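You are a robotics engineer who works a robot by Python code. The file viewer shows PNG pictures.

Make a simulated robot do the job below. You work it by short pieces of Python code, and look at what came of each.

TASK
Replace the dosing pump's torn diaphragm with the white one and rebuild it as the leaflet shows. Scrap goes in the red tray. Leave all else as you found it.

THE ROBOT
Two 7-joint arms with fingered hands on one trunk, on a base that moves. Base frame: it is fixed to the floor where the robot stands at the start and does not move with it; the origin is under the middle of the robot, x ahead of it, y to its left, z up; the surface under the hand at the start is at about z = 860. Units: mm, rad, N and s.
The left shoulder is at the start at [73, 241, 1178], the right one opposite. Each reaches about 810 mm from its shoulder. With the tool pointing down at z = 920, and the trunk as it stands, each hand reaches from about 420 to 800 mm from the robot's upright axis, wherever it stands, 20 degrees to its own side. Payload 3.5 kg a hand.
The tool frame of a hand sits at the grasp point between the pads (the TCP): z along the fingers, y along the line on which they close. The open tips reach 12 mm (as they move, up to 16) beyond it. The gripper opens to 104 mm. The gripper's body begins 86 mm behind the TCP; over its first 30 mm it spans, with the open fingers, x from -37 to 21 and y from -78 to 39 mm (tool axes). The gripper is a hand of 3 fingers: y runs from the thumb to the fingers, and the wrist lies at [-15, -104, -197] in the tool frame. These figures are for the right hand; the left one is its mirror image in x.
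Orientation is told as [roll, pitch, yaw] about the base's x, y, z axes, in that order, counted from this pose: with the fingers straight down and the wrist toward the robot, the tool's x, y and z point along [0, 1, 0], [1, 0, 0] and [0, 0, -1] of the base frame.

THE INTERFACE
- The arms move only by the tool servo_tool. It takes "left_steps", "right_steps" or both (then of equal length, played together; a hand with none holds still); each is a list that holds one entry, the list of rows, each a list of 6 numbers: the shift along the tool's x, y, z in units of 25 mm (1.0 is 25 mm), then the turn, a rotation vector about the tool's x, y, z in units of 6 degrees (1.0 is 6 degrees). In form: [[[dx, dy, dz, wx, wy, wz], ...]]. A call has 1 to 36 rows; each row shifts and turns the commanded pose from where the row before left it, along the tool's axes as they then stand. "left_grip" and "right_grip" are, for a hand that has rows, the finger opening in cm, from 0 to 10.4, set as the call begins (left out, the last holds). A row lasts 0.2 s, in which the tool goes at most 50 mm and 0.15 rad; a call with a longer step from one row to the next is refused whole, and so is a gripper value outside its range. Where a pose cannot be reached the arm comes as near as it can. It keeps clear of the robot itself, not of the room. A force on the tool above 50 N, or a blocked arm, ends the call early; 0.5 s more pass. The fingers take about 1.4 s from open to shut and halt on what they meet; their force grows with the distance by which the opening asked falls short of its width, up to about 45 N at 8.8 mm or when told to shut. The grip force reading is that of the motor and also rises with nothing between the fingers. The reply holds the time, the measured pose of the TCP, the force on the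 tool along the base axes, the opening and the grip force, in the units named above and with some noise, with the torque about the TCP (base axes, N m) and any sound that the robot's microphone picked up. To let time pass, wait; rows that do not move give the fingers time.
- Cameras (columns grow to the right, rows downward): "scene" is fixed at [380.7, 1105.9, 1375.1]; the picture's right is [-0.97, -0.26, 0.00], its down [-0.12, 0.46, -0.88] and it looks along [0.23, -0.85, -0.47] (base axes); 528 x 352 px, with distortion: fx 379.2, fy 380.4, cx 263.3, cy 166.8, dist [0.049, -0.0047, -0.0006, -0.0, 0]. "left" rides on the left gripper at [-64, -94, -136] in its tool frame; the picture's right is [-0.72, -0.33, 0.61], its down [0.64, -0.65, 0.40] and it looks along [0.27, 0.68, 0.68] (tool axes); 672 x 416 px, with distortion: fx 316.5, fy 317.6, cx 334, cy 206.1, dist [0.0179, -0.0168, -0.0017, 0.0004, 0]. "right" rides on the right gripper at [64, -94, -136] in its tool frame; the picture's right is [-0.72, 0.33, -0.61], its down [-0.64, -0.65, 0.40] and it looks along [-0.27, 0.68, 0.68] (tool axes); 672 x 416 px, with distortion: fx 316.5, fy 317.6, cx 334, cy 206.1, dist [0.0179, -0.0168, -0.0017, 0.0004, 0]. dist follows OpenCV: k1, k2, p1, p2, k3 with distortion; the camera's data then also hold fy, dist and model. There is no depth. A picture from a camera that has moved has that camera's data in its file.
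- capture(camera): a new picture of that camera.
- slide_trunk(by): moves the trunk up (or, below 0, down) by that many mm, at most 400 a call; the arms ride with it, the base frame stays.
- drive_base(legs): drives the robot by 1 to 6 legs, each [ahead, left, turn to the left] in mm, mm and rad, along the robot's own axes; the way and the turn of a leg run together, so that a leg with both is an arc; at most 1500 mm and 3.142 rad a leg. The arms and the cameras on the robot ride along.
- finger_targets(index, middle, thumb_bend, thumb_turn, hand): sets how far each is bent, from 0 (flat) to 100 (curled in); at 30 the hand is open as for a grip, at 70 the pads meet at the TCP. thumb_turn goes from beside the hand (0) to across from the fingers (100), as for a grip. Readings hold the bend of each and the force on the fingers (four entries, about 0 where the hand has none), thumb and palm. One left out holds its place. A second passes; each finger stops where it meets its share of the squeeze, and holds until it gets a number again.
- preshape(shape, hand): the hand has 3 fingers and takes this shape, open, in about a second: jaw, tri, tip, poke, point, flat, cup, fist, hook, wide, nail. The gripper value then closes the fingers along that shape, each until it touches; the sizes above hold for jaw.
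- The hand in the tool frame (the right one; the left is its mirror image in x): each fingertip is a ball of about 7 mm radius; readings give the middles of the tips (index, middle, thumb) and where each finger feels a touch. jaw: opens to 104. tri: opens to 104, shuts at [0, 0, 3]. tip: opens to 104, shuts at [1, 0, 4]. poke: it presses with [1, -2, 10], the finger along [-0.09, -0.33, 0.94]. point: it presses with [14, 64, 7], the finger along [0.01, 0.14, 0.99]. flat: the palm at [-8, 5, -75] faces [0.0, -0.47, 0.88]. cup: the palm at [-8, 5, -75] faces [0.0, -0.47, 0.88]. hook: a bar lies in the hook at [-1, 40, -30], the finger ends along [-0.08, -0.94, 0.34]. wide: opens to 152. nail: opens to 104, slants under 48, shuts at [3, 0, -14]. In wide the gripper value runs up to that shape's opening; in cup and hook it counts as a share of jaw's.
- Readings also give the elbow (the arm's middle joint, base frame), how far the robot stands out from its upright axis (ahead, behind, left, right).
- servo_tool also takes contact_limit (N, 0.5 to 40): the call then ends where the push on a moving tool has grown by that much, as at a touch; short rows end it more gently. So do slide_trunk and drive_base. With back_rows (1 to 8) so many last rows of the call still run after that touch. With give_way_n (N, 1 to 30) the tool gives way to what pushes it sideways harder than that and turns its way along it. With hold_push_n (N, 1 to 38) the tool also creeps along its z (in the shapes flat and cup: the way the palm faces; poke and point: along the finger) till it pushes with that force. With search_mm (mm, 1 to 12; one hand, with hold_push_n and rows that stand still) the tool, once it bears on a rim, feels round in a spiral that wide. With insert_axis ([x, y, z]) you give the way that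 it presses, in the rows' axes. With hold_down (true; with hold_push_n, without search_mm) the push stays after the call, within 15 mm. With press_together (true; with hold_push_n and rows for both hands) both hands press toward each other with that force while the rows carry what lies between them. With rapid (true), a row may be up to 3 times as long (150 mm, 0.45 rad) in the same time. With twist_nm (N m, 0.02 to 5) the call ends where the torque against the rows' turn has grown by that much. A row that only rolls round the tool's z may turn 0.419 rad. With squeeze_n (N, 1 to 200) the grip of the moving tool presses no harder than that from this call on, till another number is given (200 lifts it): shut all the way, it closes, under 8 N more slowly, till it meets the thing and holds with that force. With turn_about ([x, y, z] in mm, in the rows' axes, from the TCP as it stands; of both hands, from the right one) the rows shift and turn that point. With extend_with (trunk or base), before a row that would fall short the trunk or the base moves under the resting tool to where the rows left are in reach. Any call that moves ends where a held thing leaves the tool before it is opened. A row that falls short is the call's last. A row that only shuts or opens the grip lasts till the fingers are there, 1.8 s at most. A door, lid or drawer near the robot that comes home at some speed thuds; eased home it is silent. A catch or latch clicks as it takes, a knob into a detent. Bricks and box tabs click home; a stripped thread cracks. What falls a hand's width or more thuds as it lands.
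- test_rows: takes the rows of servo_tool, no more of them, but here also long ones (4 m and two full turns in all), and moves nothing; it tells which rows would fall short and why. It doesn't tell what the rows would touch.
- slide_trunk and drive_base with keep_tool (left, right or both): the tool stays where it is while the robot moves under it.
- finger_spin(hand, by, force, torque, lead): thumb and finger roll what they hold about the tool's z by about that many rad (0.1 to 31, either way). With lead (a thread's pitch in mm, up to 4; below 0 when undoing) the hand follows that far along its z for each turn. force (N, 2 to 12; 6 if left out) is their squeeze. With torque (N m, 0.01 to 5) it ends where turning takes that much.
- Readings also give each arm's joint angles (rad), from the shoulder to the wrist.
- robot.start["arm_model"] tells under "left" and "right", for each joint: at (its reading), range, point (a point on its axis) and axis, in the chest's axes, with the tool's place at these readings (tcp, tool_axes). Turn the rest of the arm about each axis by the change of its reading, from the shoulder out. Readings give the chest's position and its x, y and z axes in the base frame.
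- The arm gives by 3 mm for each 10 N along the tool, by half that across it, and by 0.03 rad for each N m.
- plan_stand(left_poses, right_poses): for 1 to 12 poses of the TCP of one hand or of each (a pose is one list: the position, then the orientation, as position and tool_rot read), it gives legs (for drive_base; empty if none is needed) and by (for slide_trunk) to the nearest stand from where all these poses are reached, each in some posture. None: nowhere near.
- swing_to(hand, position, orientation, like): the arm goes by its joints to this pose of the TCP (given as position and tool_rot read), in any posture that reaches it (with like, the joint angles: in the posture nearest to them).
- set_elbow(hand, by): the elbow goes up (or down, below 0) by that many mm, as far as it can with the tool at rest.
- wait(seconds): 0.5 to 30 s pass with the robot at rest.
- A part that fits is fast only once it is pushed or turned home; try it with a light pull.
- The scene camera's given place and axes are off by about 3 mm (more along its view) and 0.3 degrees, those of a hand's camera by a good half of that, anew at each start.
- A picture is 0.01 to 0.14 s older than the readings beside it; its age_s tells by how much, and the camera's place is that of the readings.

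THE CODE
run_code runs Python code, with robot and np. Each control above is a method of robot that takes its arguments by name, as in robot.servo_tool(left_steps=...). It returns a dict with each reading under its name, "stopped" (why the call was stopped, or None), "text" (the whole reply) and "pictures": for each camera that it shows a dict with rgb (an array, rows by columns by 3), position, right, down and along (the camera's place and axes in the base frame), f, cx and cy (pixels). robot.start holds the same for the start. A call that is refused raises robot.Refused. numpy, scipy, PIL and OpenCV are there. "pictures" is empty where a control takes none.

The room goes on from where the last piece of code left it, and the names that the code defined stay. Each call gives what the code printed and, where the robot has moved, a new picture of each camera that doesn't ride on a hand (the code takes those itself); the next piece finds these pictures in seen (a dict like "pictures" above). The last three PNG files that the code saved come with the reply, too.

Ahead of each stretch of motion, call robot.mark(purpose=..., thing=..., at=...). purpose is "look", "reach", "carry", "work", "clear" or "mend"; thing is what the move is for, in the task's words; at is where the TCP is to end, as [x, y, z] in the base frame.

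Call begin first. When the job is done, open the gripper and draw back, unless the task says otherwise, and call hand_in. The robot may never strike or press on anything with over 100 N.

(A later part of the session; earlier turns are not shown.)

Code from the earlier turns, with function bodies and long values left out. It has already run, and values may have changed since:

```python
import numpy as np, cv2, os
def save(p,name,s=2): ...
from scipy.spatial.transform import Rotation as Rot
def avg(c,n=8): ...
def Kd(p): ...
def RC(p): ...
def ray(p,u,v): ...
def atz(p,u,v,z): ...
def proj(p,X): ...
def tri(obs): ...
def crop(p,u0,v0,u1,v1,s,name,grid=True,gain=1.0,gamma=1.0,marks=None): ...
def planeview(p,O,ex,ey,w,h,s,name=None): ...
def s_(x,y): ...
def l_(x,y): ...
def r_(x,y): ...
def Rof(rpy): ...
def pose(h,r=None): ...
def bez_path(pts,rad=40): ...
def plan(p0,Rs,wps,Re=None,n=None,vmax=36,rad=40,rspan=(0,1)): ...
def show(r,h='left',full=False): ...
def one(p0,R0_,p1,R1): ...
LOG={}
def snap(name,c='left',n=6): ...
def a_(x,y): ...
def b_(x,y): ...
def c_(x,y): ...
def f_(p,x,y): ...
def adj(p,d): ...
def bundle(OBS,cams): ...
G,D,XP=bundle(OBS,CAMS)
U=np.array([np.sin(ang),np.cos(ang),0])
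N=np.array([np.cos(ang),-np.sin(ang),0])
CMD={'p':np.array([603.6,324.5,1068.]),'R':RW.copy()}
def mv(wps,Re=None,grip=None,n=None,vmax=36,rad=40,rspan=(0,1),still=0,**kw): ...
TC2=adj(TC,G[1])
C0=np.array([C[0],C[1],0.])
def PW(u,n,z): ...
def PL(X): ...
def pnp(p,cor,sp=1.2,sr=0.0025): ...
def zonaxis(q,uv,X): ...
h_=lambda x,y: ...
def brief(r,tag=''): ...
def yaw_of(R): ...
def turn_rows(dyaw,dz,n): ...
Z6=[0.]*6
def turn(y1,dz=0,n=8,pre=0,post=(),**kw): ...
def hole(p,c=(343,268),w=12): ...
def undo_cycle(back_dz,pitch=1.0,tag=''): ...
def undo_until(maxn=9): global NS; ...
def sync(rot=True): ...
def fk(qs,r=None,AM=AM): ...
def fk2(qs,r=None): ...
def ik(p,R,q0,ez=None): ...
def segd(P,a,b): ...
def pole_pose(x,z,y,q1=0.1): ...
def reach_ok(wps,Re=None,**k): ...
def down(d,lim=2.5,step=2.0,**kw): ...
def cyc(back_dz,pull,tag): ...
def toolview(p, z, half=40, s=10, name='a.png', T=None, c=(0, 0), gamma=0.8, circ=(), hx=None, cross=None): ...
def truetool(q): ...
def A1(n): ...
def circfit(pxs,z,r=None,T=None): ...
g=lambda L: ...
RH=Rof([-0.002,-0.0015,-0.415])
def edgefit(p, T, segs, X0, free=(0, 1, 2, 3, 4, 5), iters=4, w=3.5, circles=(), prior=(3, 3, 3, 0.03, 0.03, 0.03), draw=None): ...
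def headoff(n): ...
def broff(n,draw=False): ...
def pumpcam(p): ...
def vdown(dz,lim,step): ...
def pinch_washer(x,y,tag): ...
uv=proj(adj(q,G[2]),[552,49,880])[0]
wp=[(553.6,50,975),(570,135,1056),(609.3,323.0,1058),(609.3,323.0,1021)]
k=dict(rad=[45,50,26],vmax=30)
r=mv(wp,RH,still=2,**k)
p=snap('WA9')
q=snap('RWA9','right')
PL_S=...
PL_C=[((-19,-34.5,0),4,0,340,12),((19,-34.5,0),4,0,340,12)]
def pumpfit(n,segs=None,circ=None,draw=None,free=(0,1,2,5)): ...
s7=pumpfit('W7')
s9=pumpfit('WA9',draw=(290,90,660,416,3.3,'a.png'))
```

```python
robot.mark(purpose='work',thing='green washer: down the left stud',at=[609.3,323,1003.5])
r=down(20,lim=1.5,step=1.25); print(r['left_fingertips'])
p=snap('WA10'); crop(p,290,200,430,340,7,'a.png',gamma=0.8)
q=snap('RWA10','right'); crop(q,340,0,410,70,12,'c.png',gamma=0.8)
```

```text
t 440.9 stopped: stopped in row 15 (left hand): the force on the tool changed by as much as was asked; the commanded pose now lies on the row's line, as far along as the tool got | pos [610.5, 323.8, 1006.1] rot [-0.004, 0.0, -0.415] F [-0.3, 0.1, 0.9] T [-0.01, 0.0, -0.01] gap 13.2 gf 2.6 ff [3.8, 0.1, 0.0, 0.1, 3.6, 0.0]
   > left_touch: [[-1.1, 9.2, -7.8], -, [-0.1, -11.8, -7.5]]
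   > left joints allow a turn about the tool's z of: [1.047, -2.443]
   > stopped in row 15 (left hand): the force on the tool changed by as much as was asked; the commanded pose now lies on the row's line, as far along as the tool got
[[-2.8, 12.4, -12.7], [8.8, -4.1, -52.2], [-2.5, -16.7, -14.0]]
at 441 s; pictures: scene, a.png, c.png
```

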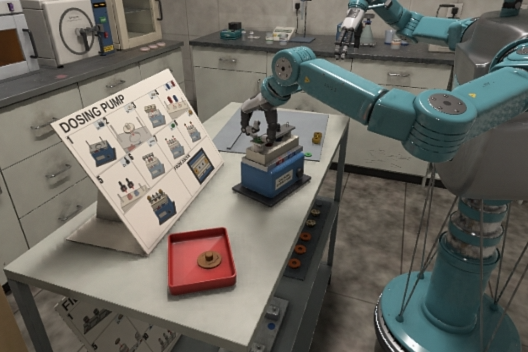

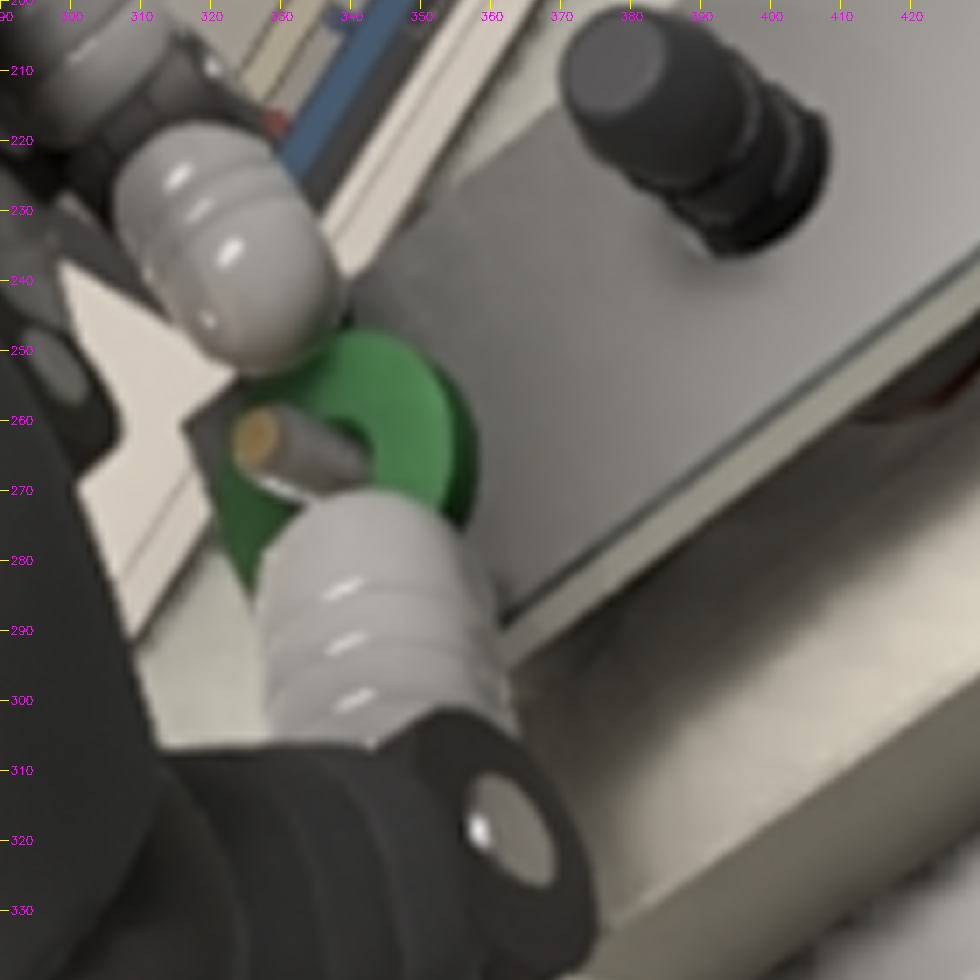

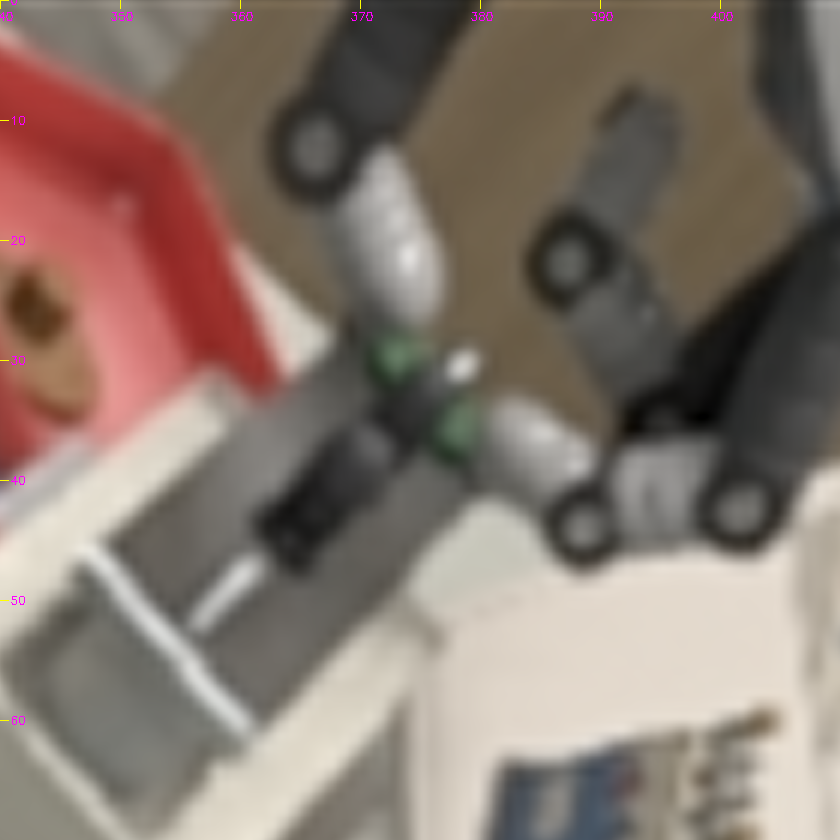

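```python
robot.mark(purpose='clear',thing='green washer on the left stud',at=[610,323.3,1045])
r=brief(robot.servo_tool(left_steps=[[Z6]*2],left_grip=3.1),'open')
p=snap('WA11'); crop(p,290,200,430,340,6,'b.png',gamma=0.8)
CMD['p']=np.array([610,323.2,1005.6]); CMD['R']=Rof([-0.004,0,-0.416])
robot.mark(purpose='reach',thing='second green washer on the mat',at=[517,79,858.5])
wp=[(610,323.2,1060),(535,135,1052),(517.0,79.0,970),(517.0,79.0,872)]
k=dict(rad=[24,55,45],vmax=40)
assert reach_ok(wp,RH,**k)
r=mv(wp,RH,still=2,**k); print(r['left_fingertips'])
p=snap('WB1'); toolview(p,r['left_position'][2]-869.3,25,14,'a.png',circ=[(-1,0,11.3)])
```

```text
open t 442.2 None [610.6, 323.8, 1005.9] [-0.002, 0.0, -0.414] Fm [0.06, -0.01, 0.29] T [0.01, 0.03, -0.03] gap 30.1 ff 0.0 0.1
t 446.1 stopped: None | pos [516.5, 79.5, 870.5] rot [-0.005, 0.001, -0.415] F [-0.4, 0.5, -0.2] T [0.04, -0.01, -0.01] gap 30.6 gf 0.0 ff [0.0, 0.0, 0.0, 0.0, 0.1, 0.1]
   > left_mean force: [0.13, 0.28, -0.02]
   > right_mean force: [-0.29, 0.21, -0.02]
   > left joints allow a turn about the tool's z of: [2.618, -2.443]
   cmd [517.  79. 872.] err [-0.5  0.5 -1.5]
[[-1.2, 22.8, -12.6], [9.3, -3.8, -47.0], [-1.9, -23.6, -15.6]]
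at 446 s; pictures: scene, b.png, a.png
```

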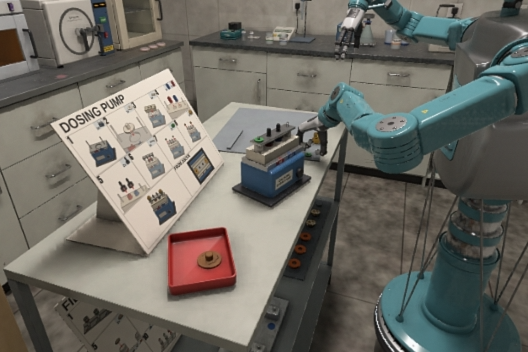

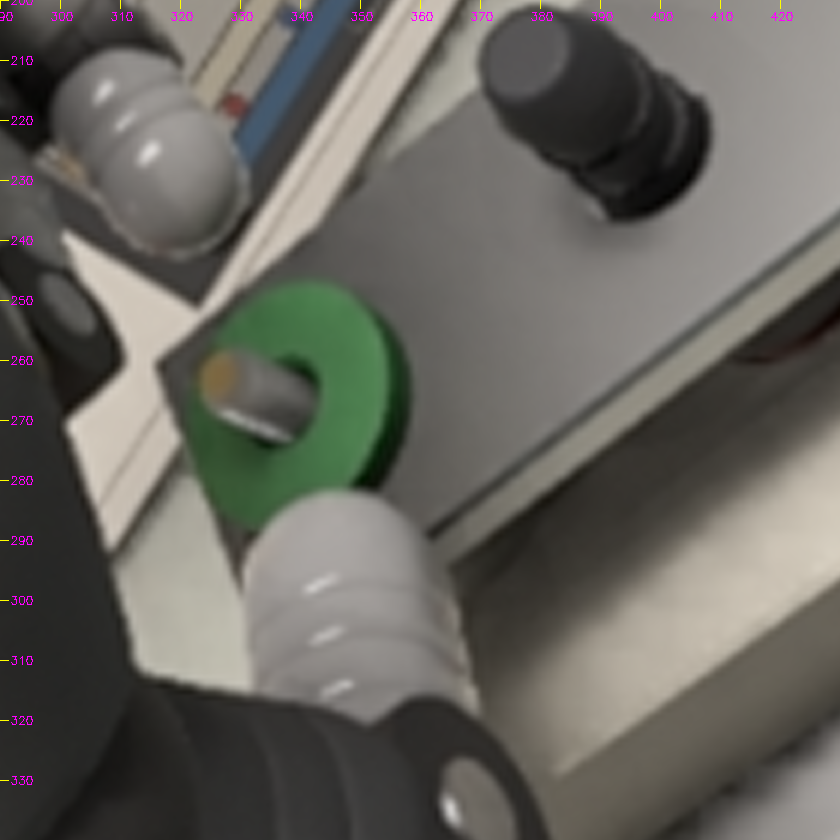

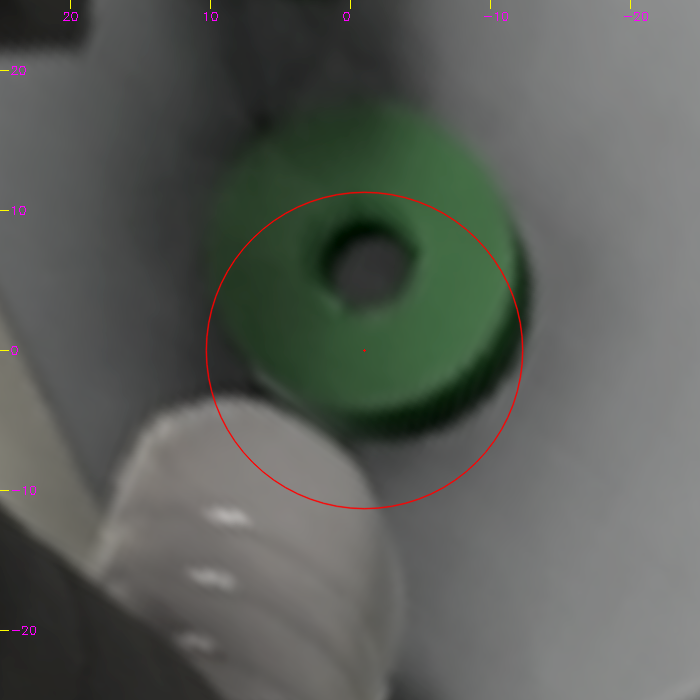

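```python
t2=CMD['p']+0.5*U+7.1*N
mv([(t2[0],t2[1],869),(t2[0],t2[1],864.5)],n=3,rad=3)
r=down(10,lim=2.0,step=1.5)
p=snap('WB2'); toolview(p,-10,25,14,'a.png',circ=[(-1,0,11.3)])
r=show(robot.servo_tool(left_steps=[[Z6]*3],left_grip=0,squeeze_n=3,hold_push_n=1.5)); print(r['left_fingertips'])
CMD['p']=np.array([t2[0],t2[1],r['left_position'][2]])
p=snap('WB3'); toolview(p,-10,25,14,'b.png',circ=[(-1,0,11.3)])
```

```text
t 447.1 stopped: None | pos [522.3, 76.8, 864.0] rot [-0.003, 0.0, -0.415] F [-0.7, -0.1, -0.4] T [0.0, 0.0, 0.02] gap 30.6 gf 0.1 ff [0.0, 0.0, 0.0, 0.1, 0.1, 0.0]
   > left joints allow a turn about the tool's z of: [2.269, -2.793]
   cmd [523.7  76.6 864.5] err [-1.4  0.2 -0.5]
t 448.7 stopped: stopped in row 6 (left hand): the force on the tool changed by as much as was asked; the commanded pose now lies on the row's line, as far along as the tool got | pos [522.0, 76.6, 857.9] rot [-0.003, 0.0, -0.415] F [-0.3, -0.5, 1.2] T [0.0, -0.01, 0.01] gap 29.9 gf 0.1 ff [0.8, 0.0, 0.0, 0.0, 0.0, 0.2]
   > left_touch: [[-5.2, 18.9, -6.3], -, -]
   > left joints allow a turn about the tool's z of: [2.269, -2.618]
   > stopped in row 6 (left hand): the force on the tool changed by as much as was asked; the commanded pose now lies on the row's line, as far along as the tool got
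t 450.3 stopped: None | pos [522.1, 76.5, 858.4] rot [-0.003, 0.0, -0.415] F [0.2, 0.1, 3.9] T [-0.01, 0.01, 0.03] gap 16.0 gf 3.0 ff [5.2, 0.0, 0.0, 0.0, 5.3, 0.0]
   > left_mean force: [-0.21, 0.15, 1.69]
   > left_touch: [[-1.0, 10.5, -8.4], -, [-2.3, -10.6, -8.1]]
   > right_mean force: [0.12, 0.37, -0.32]
   > left joints allow a turn about the tool's z of: [2.269, -2.618]
[[-3.0, 15.5, -13.6], [8.8, -4.6, -52.7], [-2.0, -17.9, -15.4]]
at 450 s; pictures: scene, a.png, b.png
```

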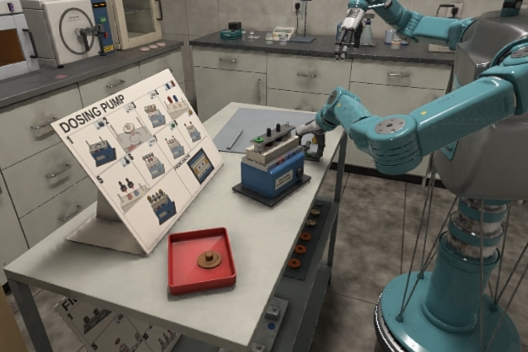

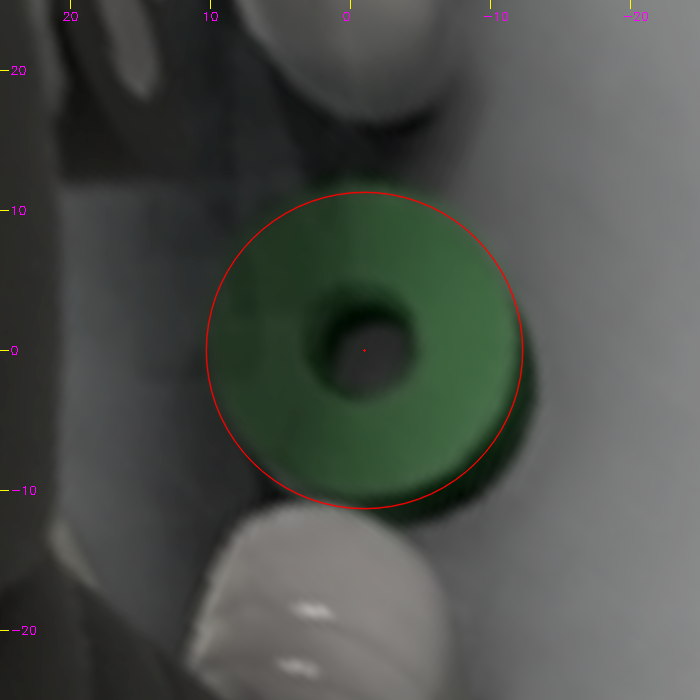

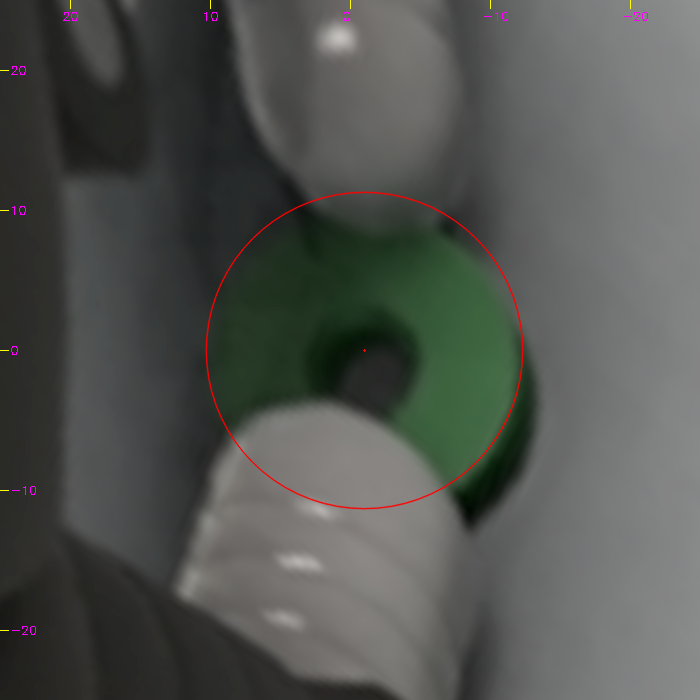

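```python
robot.mark(purpose='carry',thing='second green washer onto the right stud',at=[562.7,216.8,1005])
CMD['p'][0]=522.6
r=mv([CMD['p']+[0,0,14]],n=4,still=1); print(r['left_fingertips'])
p=snap('WB4'); toolview(p,-10,25,14,'b.png',circ=[(-1,0,11.3)])
tt=r.get('left_touch')
good=(not r['stopped']) and r['left_finger forces'][0]>1.5 and tt and tt[0] and tt[2] and -3.5<tt[0][0]<2.5 and -3.5<tt[2][0]<2.5
wp=[(522.6,77,975),(535,130,1050),(562.7,216.8,1050),(562.7,216.8,1021)]
k=dict(rad=[45,45,24],vmax=30)
if good and reach_ok(wp,RH,**k):
    r=mv(wp,RH,still=2,**k)
    p=snap('WB5'); crop(p,290,200,430,340,7,'a.png',gamma=0.8)
    q=snap('RWB5','right'); crop(q,335,10,405,80,12,'c.png',gamma=0.8)
```

```text
t 451.5 stopped: None | pos [522.8, 77.3, 872.5] rot [-0.004, 0.001, -0.414] F [-0.6, 1.0, 0.1] T [-0.02, 0.02, 0.02] gap 14.6 gf 2.8 ff [4.2, 0.0, 0.0, 0.1, 4.3, 0.1]
   > left_touch: [[-1.0, 9.4, -6.7], -, [-2.4, -12.3, -8.3]]
   > left joints allow a turn about the tool's z of: [2.269, -2.793]
   cmd [522.6  76.6 872.4] err [0.2 0.7 0.1]
[[-3.3, 14.3, -12.8], [8.5, -4.2, -52.9], [-2.6, -17.2, -14.8]]
t 455.0 stopped: None | pos [561.9, 217.2, 1021.5] rot [-0.005, 0.002, -0.416] F [-0.1, -0.9, 0.3] T [0.02, 0.0, 0.0] gap 14.6 gf 2.8 ff [4.1, 0.1, 0.0, 0.1, 4.1, 0.1]
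   > left_mean force: [0.16, -0.13, 0.09]
   > left_touch: [[0.4, 10.0, -6.6], -, [-3.4, -11.9, -9.3]]
   > right_mean force: [-0.01, -0.29, 0.13]
   > left joints allow a turn about the tool's z of: [1.92, -2.793]
   cmd [ 562.7  216.8 1021. ] err [-0.8  0.4  0.5]
at 455 s; pictures: scene, b.png, a.png, c.png
```

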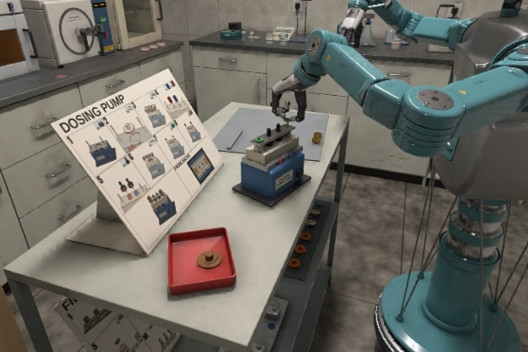

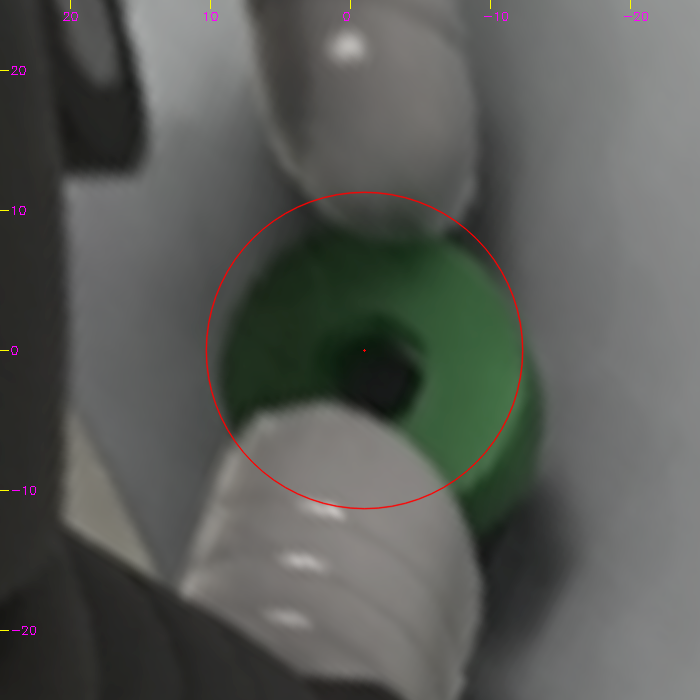

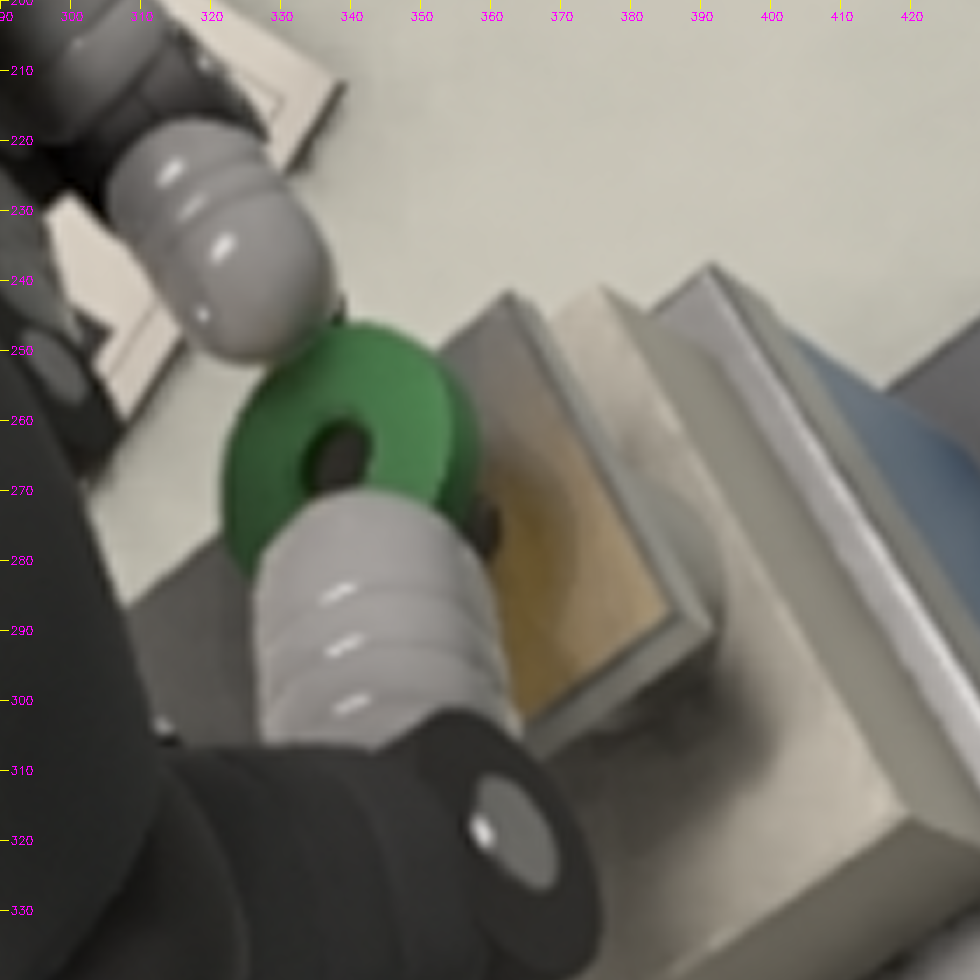

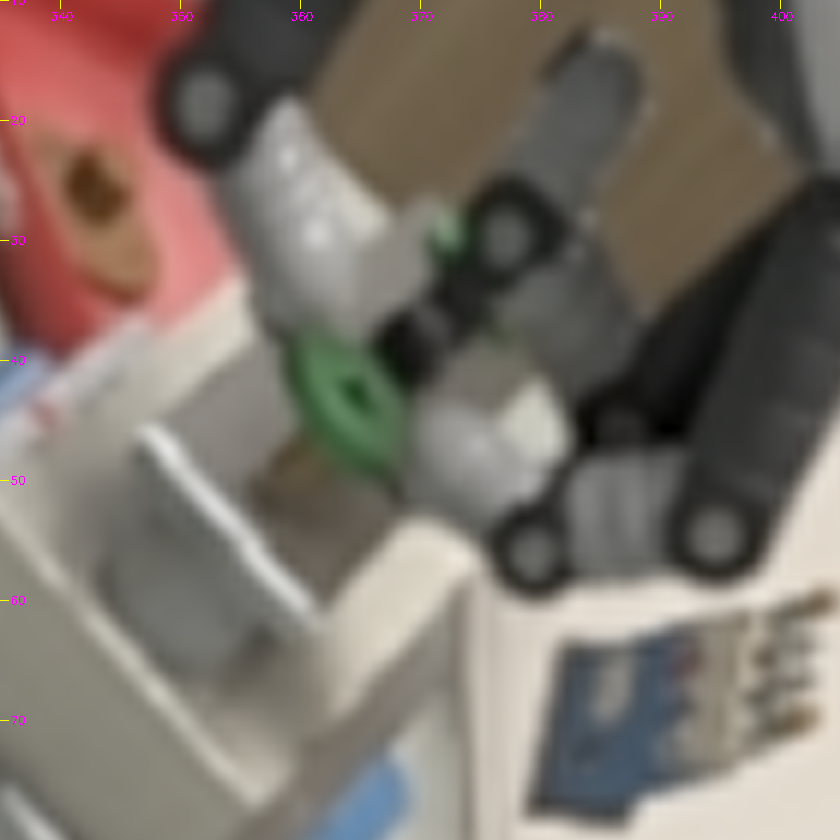

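```python
PR_S=[((-68,16.3,-49.4),(-62,16.3,-49.4),5),((-70,-14,-49.4),(-70,14,-49.4),10),((-68,-16.3,-49.4),(-58,-16.3,-49.4),6),((-69,-29,-24.4),(-50,-29,-24.4),8),((-70,-39.6,0),(20,-39.6,0),20),((-74.3,-37,0),(-74.3,36,0),16),((-73,39.6,0),(-67,39.6,0),4),((-71,-29,-22),(-71,-29,-3),6),((-69,-29,0),(-30,-29,0),10)]
for n,uv in [('W1',(290+450/6,190+520/6)),('W5',(280+563/7,200+514/7)),('W2',(280+312/7,200+400/7))]:
    s=pumpfit(n,PR_S); print('   seen',atz(TC2,*uv,s[1][2]).round(2),'bias',(atz(TC2,*uv,s[1][2])-s[1]).round(2))
s=pumpfit('WB5',PR_S,draw=(290,200,560,416,4,'a.png'))
for z in (-11,-10,-9): print(atz(TC2,290+335/7,200+458/7,z).round(2))
toolview(LOG['WB5'],-9.5,25,14,'b.png',circ=[(s[1][0],s[1][1],3)])
```

```text
W1 prior [56.513 -0.392 81.286  0.003  0.002 -0.002] fit [57.508  0.642 80.852  0.003  0.002 -0.005] 0.29 0.92 studs [array([115.38,   0.52,  19.14]), array([-0.61,  1.14, 19.37])]
   seen [-0.94  0.84 19.37] bias [-0.33 -0.3  -0.  ]
W5 prior [54.533 -0.781 74.035  0.003  0.003 -0.002] fit [55.697 -0.954 73.744  0.003  0.003 -0.006] 0.39 0.96 studs [array([113.51,  -1.11,  11.97]), array([-2.49, -0.43, 12.32])]
   seen [-2.19  0.02 12.32] bias [ 0.3   0.44 -0.  ]
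W2 prior [54.862 -1.109 41.587  0.003  0.002 -0.002] fit [56.057 -0.71  41.901  0.003  0.002 -0.007] 0.32 0.9 studs [array([113.93,  -0.95, -19.82]), array([ -2.06,  -0.1 , -19.58])]
   seen [ -1.83   0.15 -19.58] bias [0.23 0.25 0.  ]
WB5 prior [57.783 -0.196 60.812 -0.002  0.005 -0.002] fit [57.625 -1.244 60.035 -0.002  0.005 -0.008] 0.3 0.95 studs [array([115.31,  -1.81,  -1.85]), array([-0.68, -0.92, -1.27])]
[ -2.6   -2.73 -11.  ]
[ -2.1  -2.  -10. ]
[-1.6  -1.26 -9.  ]
at 455 s; pictures: a.png, b.png
```

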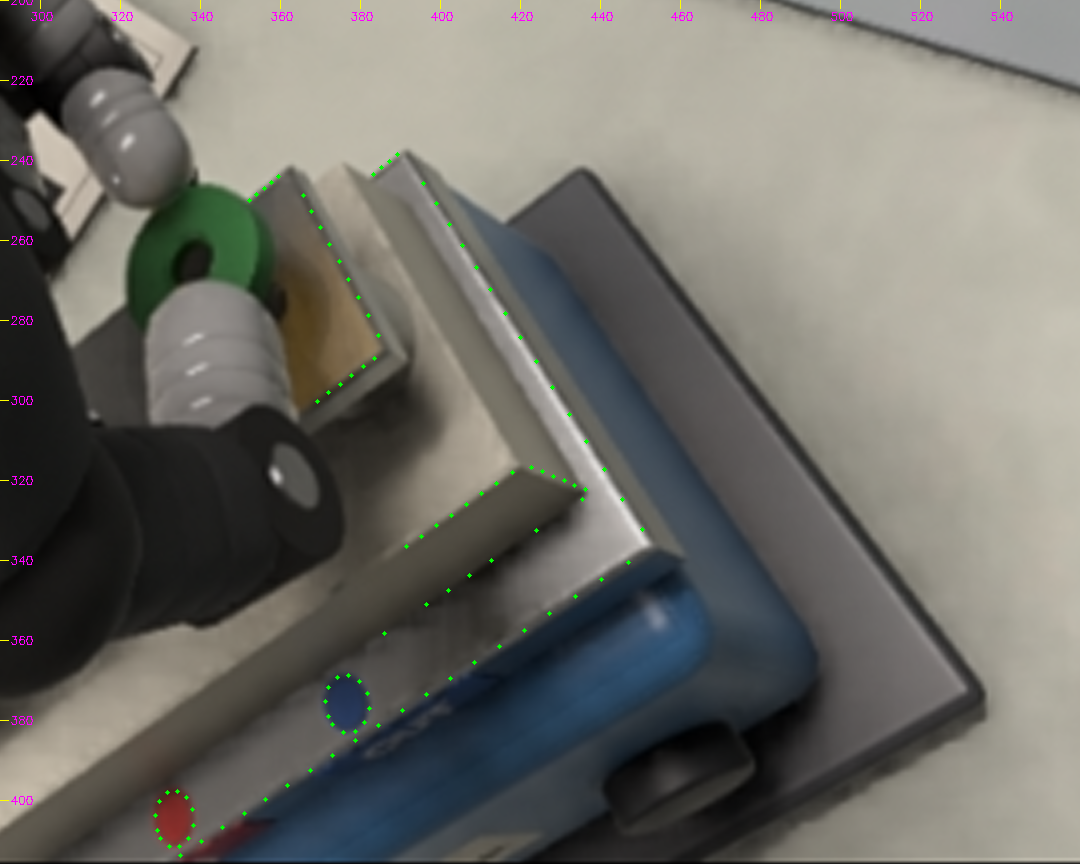

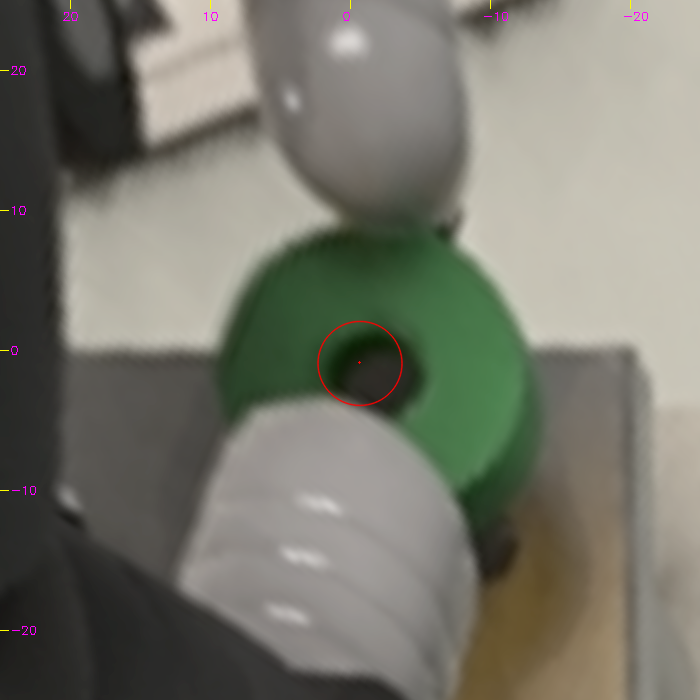

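```python
robot.mark(purpose='work',thing='second green washer: down the right stud',at=[563.6,217.4,1005])
mv([CMD['p']+0.9*U+0.6*N+[0,0,-1]],n=2)
r=down(20,lim=1.5,step=1.25); print(r['left_fingertips'])
p=snap('WB6'); crop(p,290,200,430,340,7,'a.png',gamma=0.8)
q=snap('RWB6','right'); crop(q,335,10,405,80,12,'c.png',gamma=0.8)
```

```text
t 455.6 stopped: None | pos [563.2, 218.1, 1018.9] rot [-0.003, 0.0, -0.414] F [-0.2, 0.0, 0.4] T [0.03, -0.01, -0.05] gap 14.6 gf 3.0 ff [4.0, 0.1, 0.0, 0.0, 3.9, 0.1]
   > left_touch: [[0.1, 9.7, -7.0], -, [-4.0, -12.3, -7.1]]
   > left joints allow a turn about the tool's z of: [1.92, -2.793]
   cmd [ 563.6  217.4 1020. ] err [-0.4  0.7 -1.1]
t 457.4 stopped: stopped in row 6 (left hand): the force on the tool changed by as much as was asked; the commanded pose now lies on the row's line, as far along as the tool got | pos [564.5, 217.6, 1015.6] rot [-0.003, 0.0, -0.414] F [-0.1, -0.5, -0.1] T [0.0, 0.01, 0.02] gap 14.5 gf 2.8 ff [4.2, 0.0, 0.0, 0.0, 4.1, 0.0]
   > left_touch: [[0.2, 9.6, -6.8], -, [-3.3, -12.6, -8.2]]
   > left joints allow a turn about the tool's z of: [1.92, -2.793]
   > stopped in row 6 (left hand): the force on the tool changed by as much as was asked; the commanded pose now lies on the row's line, as far along as the tool got
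[[-3.3, 14.3, -12.8], [8.5, -4.2, -52.9], [-2.6, -17.2, -14.8]]
at 457 s; pictures: scene, a.png, c.png
```

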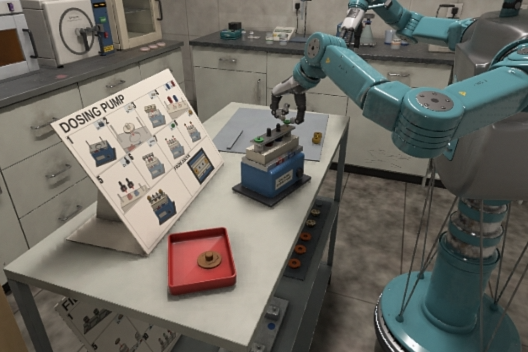

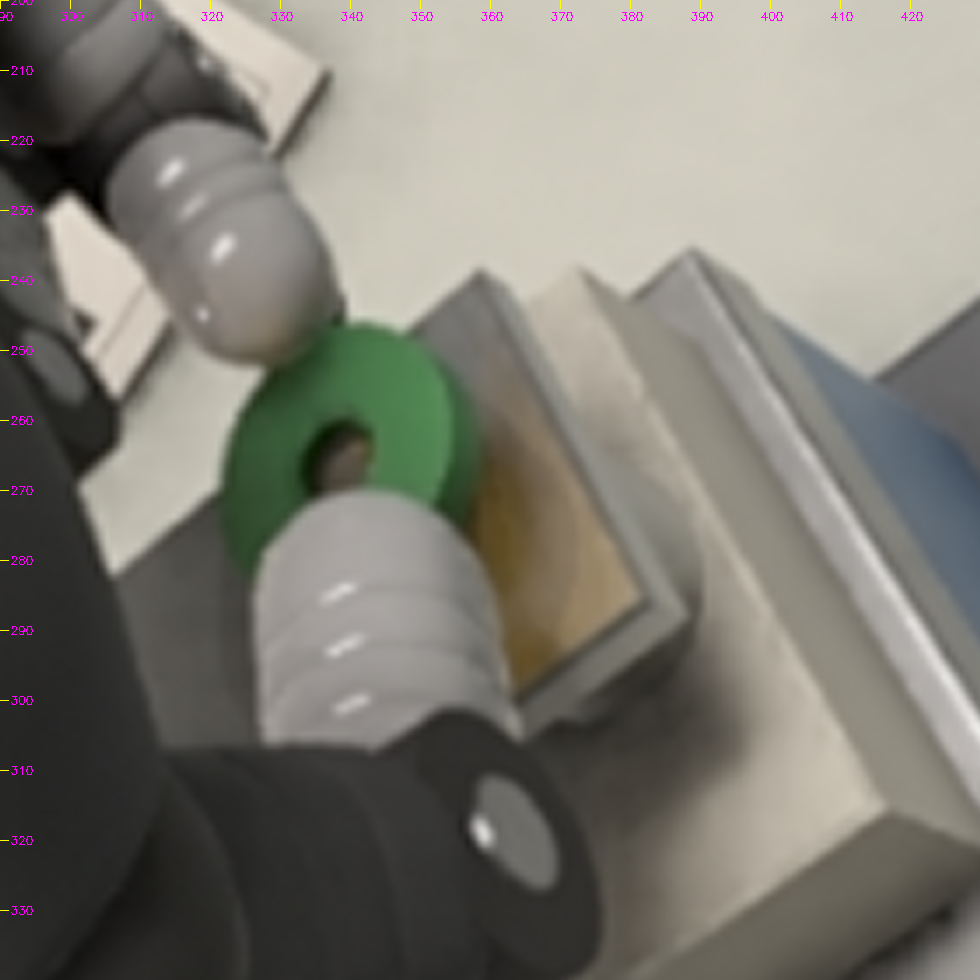

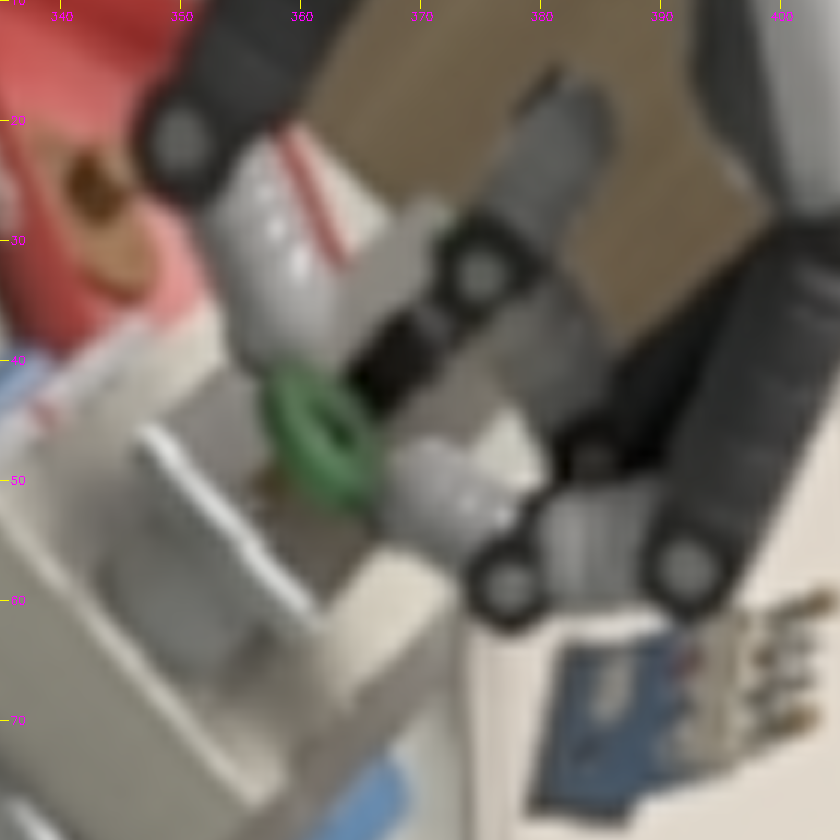

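```python
s=pumpfit('WB6',PR_S)
print(proj(TC2,s[1]+[0.25,0.3,0]))
T=LOG['WB6']; cs=np.array([s[1]+[0.25,0.3,0]+[2.4*np.cos(a),2.4*np.sin(a),0] for a in np.linspace(0,6.28,16)])
crop(T,318,244,362,284,22,'a.png',gamma=0.6,marks=proj(TC2,cs))
crop(LOG['WB5'],318,244,362,284,22,'b.png',gamma=0.6)
```

```text
WB6 prior [56.232 -2.423 55.032 -0.     0.003 -0.   ] fit [56.969 -1.935 54.454 -0.     0.003 -0.005] 0.33 0.98 studs [array([114.78,  -2.2 ,  -7.32]), array([-1.21, -1.67, -6.97])]
[[339.3848 267.3622]]
at 457 s; pictures: a.png, b.png
```

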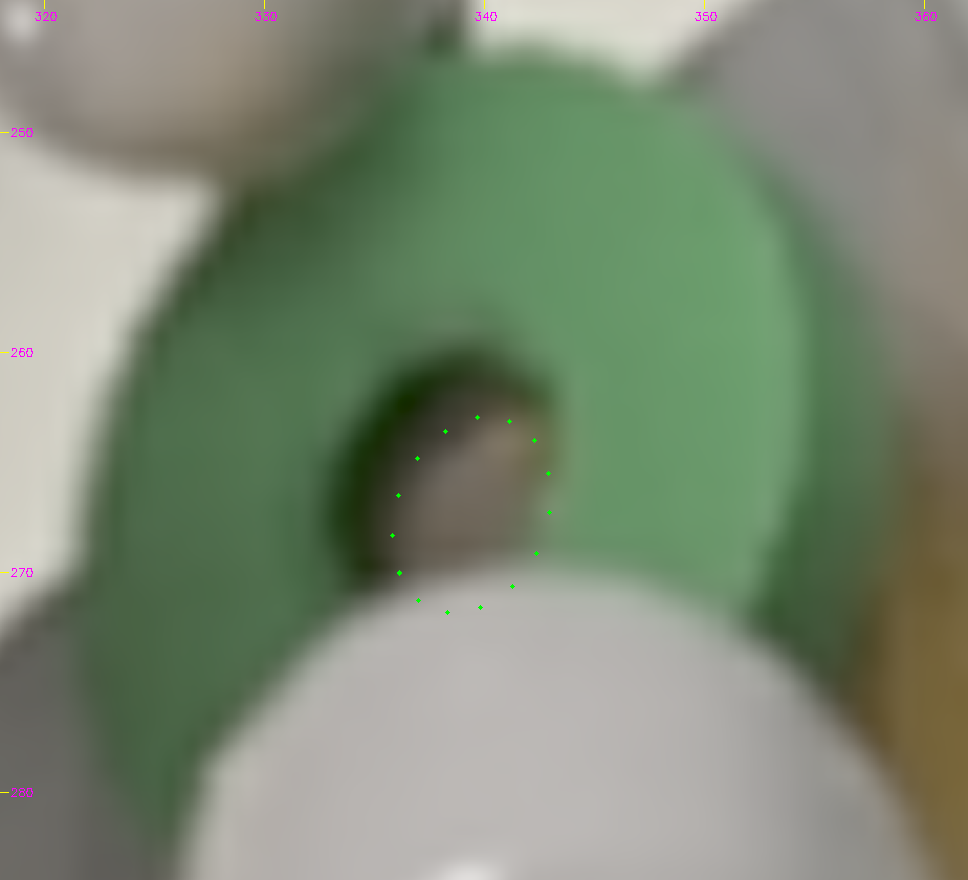

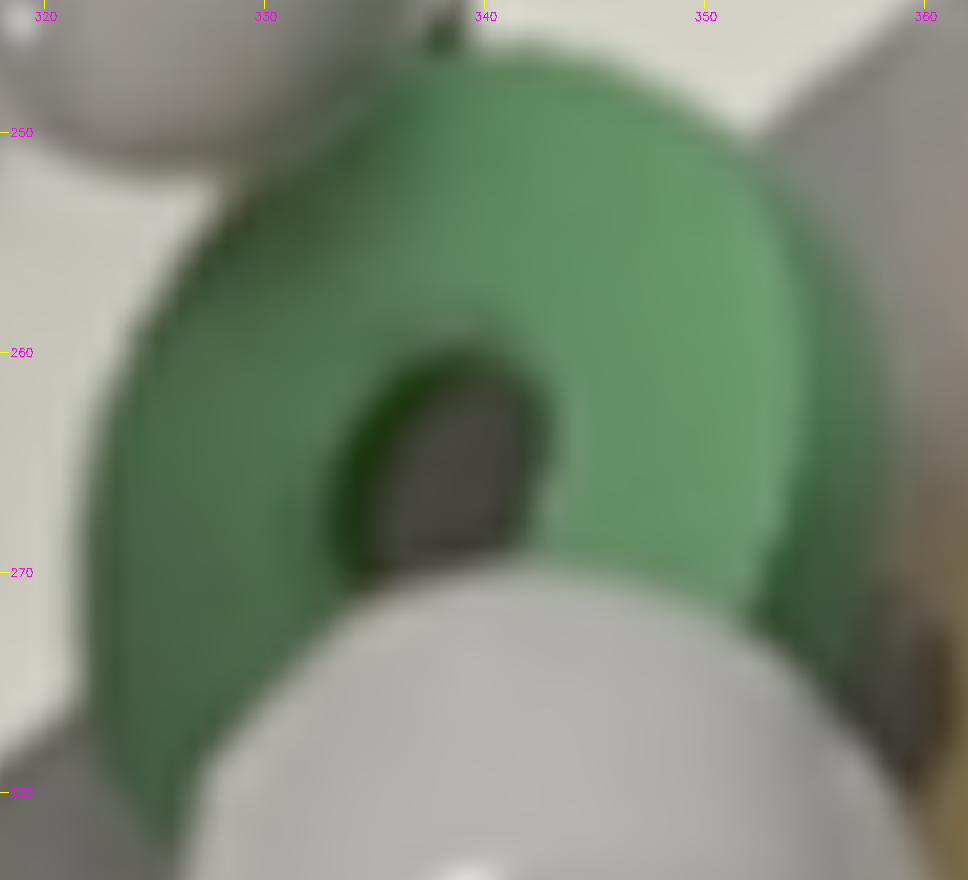

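```python
r=down(13,lim=3.0,step=1.0); print(r['left_fingertips'])
p=snap('WB7'); crop(p,290,200,430,340,7,'a.png',gamma=0.8)
q=snap('RWB7','right'); crop(q,335,10,405,80,12,'c.png',gamma=0.8)
```

```text
t 460.6 stopped: stopped in row 13 (left hand): the force on the tool changed by as much as was asked; the commanded pose now lies on the row's line, as far along as the tool got | pos [563.4, 216.8, 1004.8] rot [-0.003, 0.0, -0.414] F [-0.3, -0.2, 1.3] T [-0.02, 0.03, 0.0] gap 14.6 gf 3.0 ff [4.9, 0.0, 0.1, 0.0, 4.5, 0.0]
   > left_touch: [[0.1, 9.7, -8.3], -, [-3.0, -12.5, -7.4]]
   > left joints allow a turn about the tool's z of: [1.92, -2.967]
   > stopped in row 13 (left hand): the force on the tool changed by as much as was asked; the commanded pose now lies on the row's line, as far along as the tool got
[[-3.3, 14.3, -12.8], [8.5, -4.2, -52.9], [-2.6, -17.2, -14.8]]
at 461 s; pictures: scene, a.png, c.png
```

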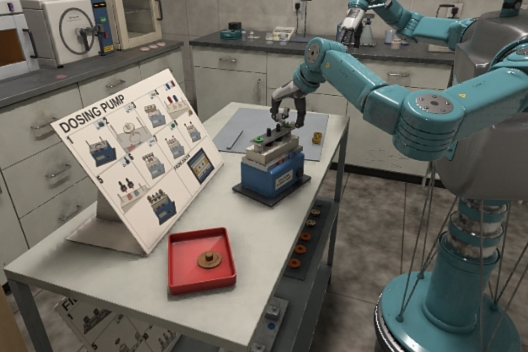

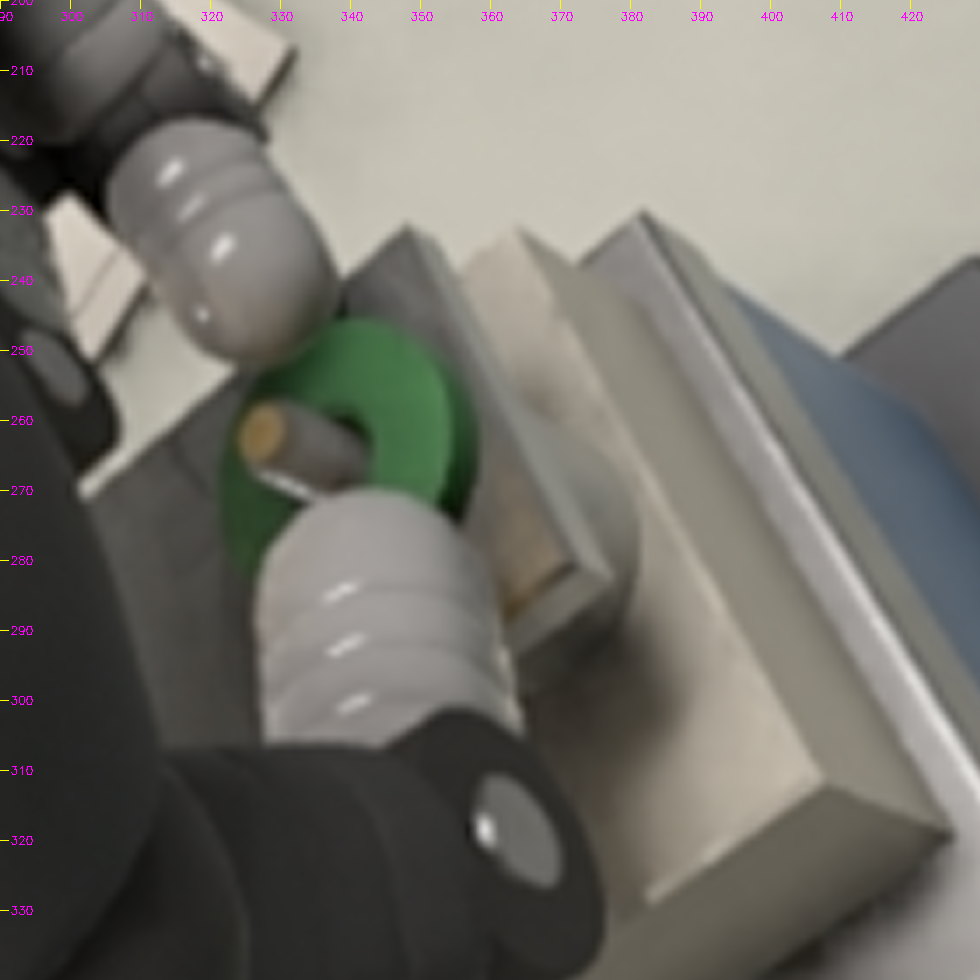

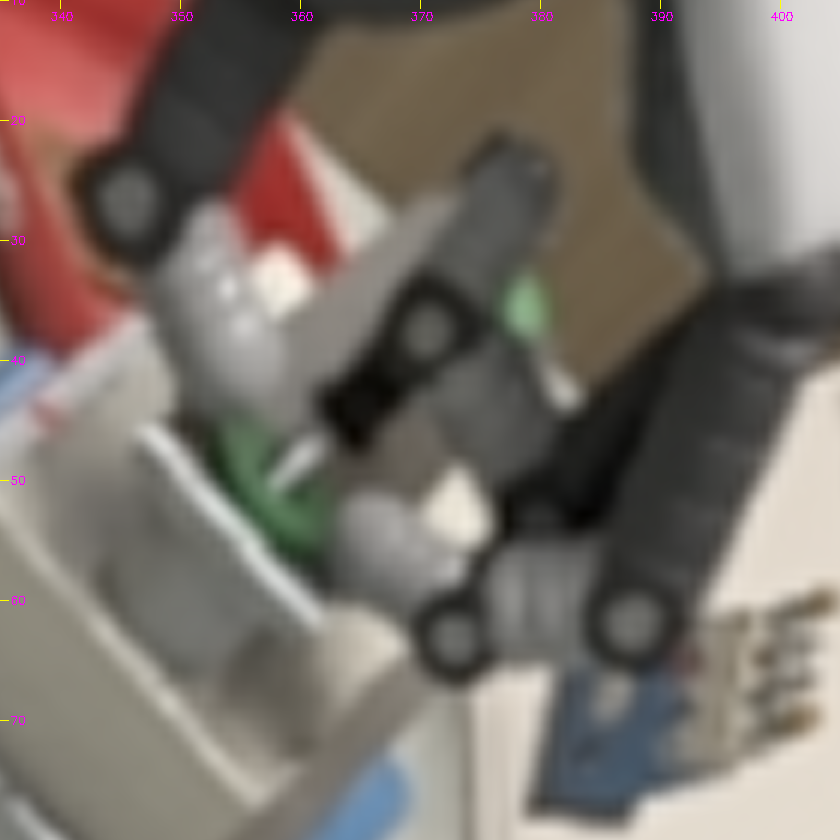

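```python
robot.mark(purpose='clear',thing='second green washer on the right stud',at=[563.5,217.2,1040])
r=brief(robot.servo_tool(left_steps=[[Z6]*2],left_grip=3.1),'open')
p=snap('WB8'); crop(p,290,200,430,340,6,'b.png',gamma=0.8)
CMD['p']=np.array([563.6,217.2,1004.6]); CMD['R']=Rof([-0.003,0,-0.414])
robot.mark(purpose='reach',thing='thumb nut on the mat',at=[512.6,-19.7,878.5])
wp=[(563.6,217.2,1056),(525,60,1030),(512.6,-19.7,965),(512.6,-19.7,922)]
k=dict(rad=[24,55,35],vmax=40)
assert reach_ok(wp,RH,**k)
r=mv(wp,RH,**k)
r=brief(robot.preshape(shape='tip',hand='left'),'tip')
r=mv([(512.6,-19.7,896)],n=4,grip=4.2,still=2)
p=snap('NA1'); toolview(p,r['left_position'][2]-880.5,25,14,'a.png',circ=[(0,0,14.5),(0,0,3.4)])
toolview(LOG['nutL_mat'],-1.8,25,14,'c.png',circ=[(0,0,14.5),(0,0,3.4)])
```

```text
open t 462.0 None [563.6, 216.7, 1004.6] [-0.003, -0.001, -0.416] Fm [-0.06, 0.1, 0.33] T [-0.01, -0.02, -0.02] gap 30.8 ff 0.0 0.1
t 465.1 stopped: None | pos [513.2, -19.0, 921.6] rot [0.003, -0.002, -0.412] F [-1.2, 0.2, -0.6] T [-0.02, 0.0, 0.0] gap 30.8 gf 0.1 ff [0.0, 0.0, 0.0, 0.1, 0.1, 0.0]
   > left joints allow a turn about the tool's z of: [2.094, -2.094]
   cmd [512.6 -19.7 922. ] err [ 0.6  0.7 -0.4]
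tip t 466.0 None [513.4, -18.9, 922.0] [0.003, -0.004, -0.412] Fm None T [0.01, -0.04, 0.01] gap 97.7 ff 0.0 0.0
t 467.7 stopped: None | pos [513.8, -19.0, 894.5] rot [0.003, -0.004, -0.412] F [-0.1, 0.0, -0.1] T [0.0, 0.01, 0.0] gap 41.6 gf 0.1 ff [0.0, 0.0, 0.0, 0.0, 0.0, 0.1]
   > left_mean force: [0.06, -0.18, -0.22]
   > right_mean force: [-0.02, 0.17, 0.24]
   > left joints allow a turn about the tool's z of: [2.094, -1.92]
   cmd [512.6 -19.7 896. ] err [ 1.2  0.7 -1.5]
at 468 s; pictures: scene, b.png, a.png, c.png
```

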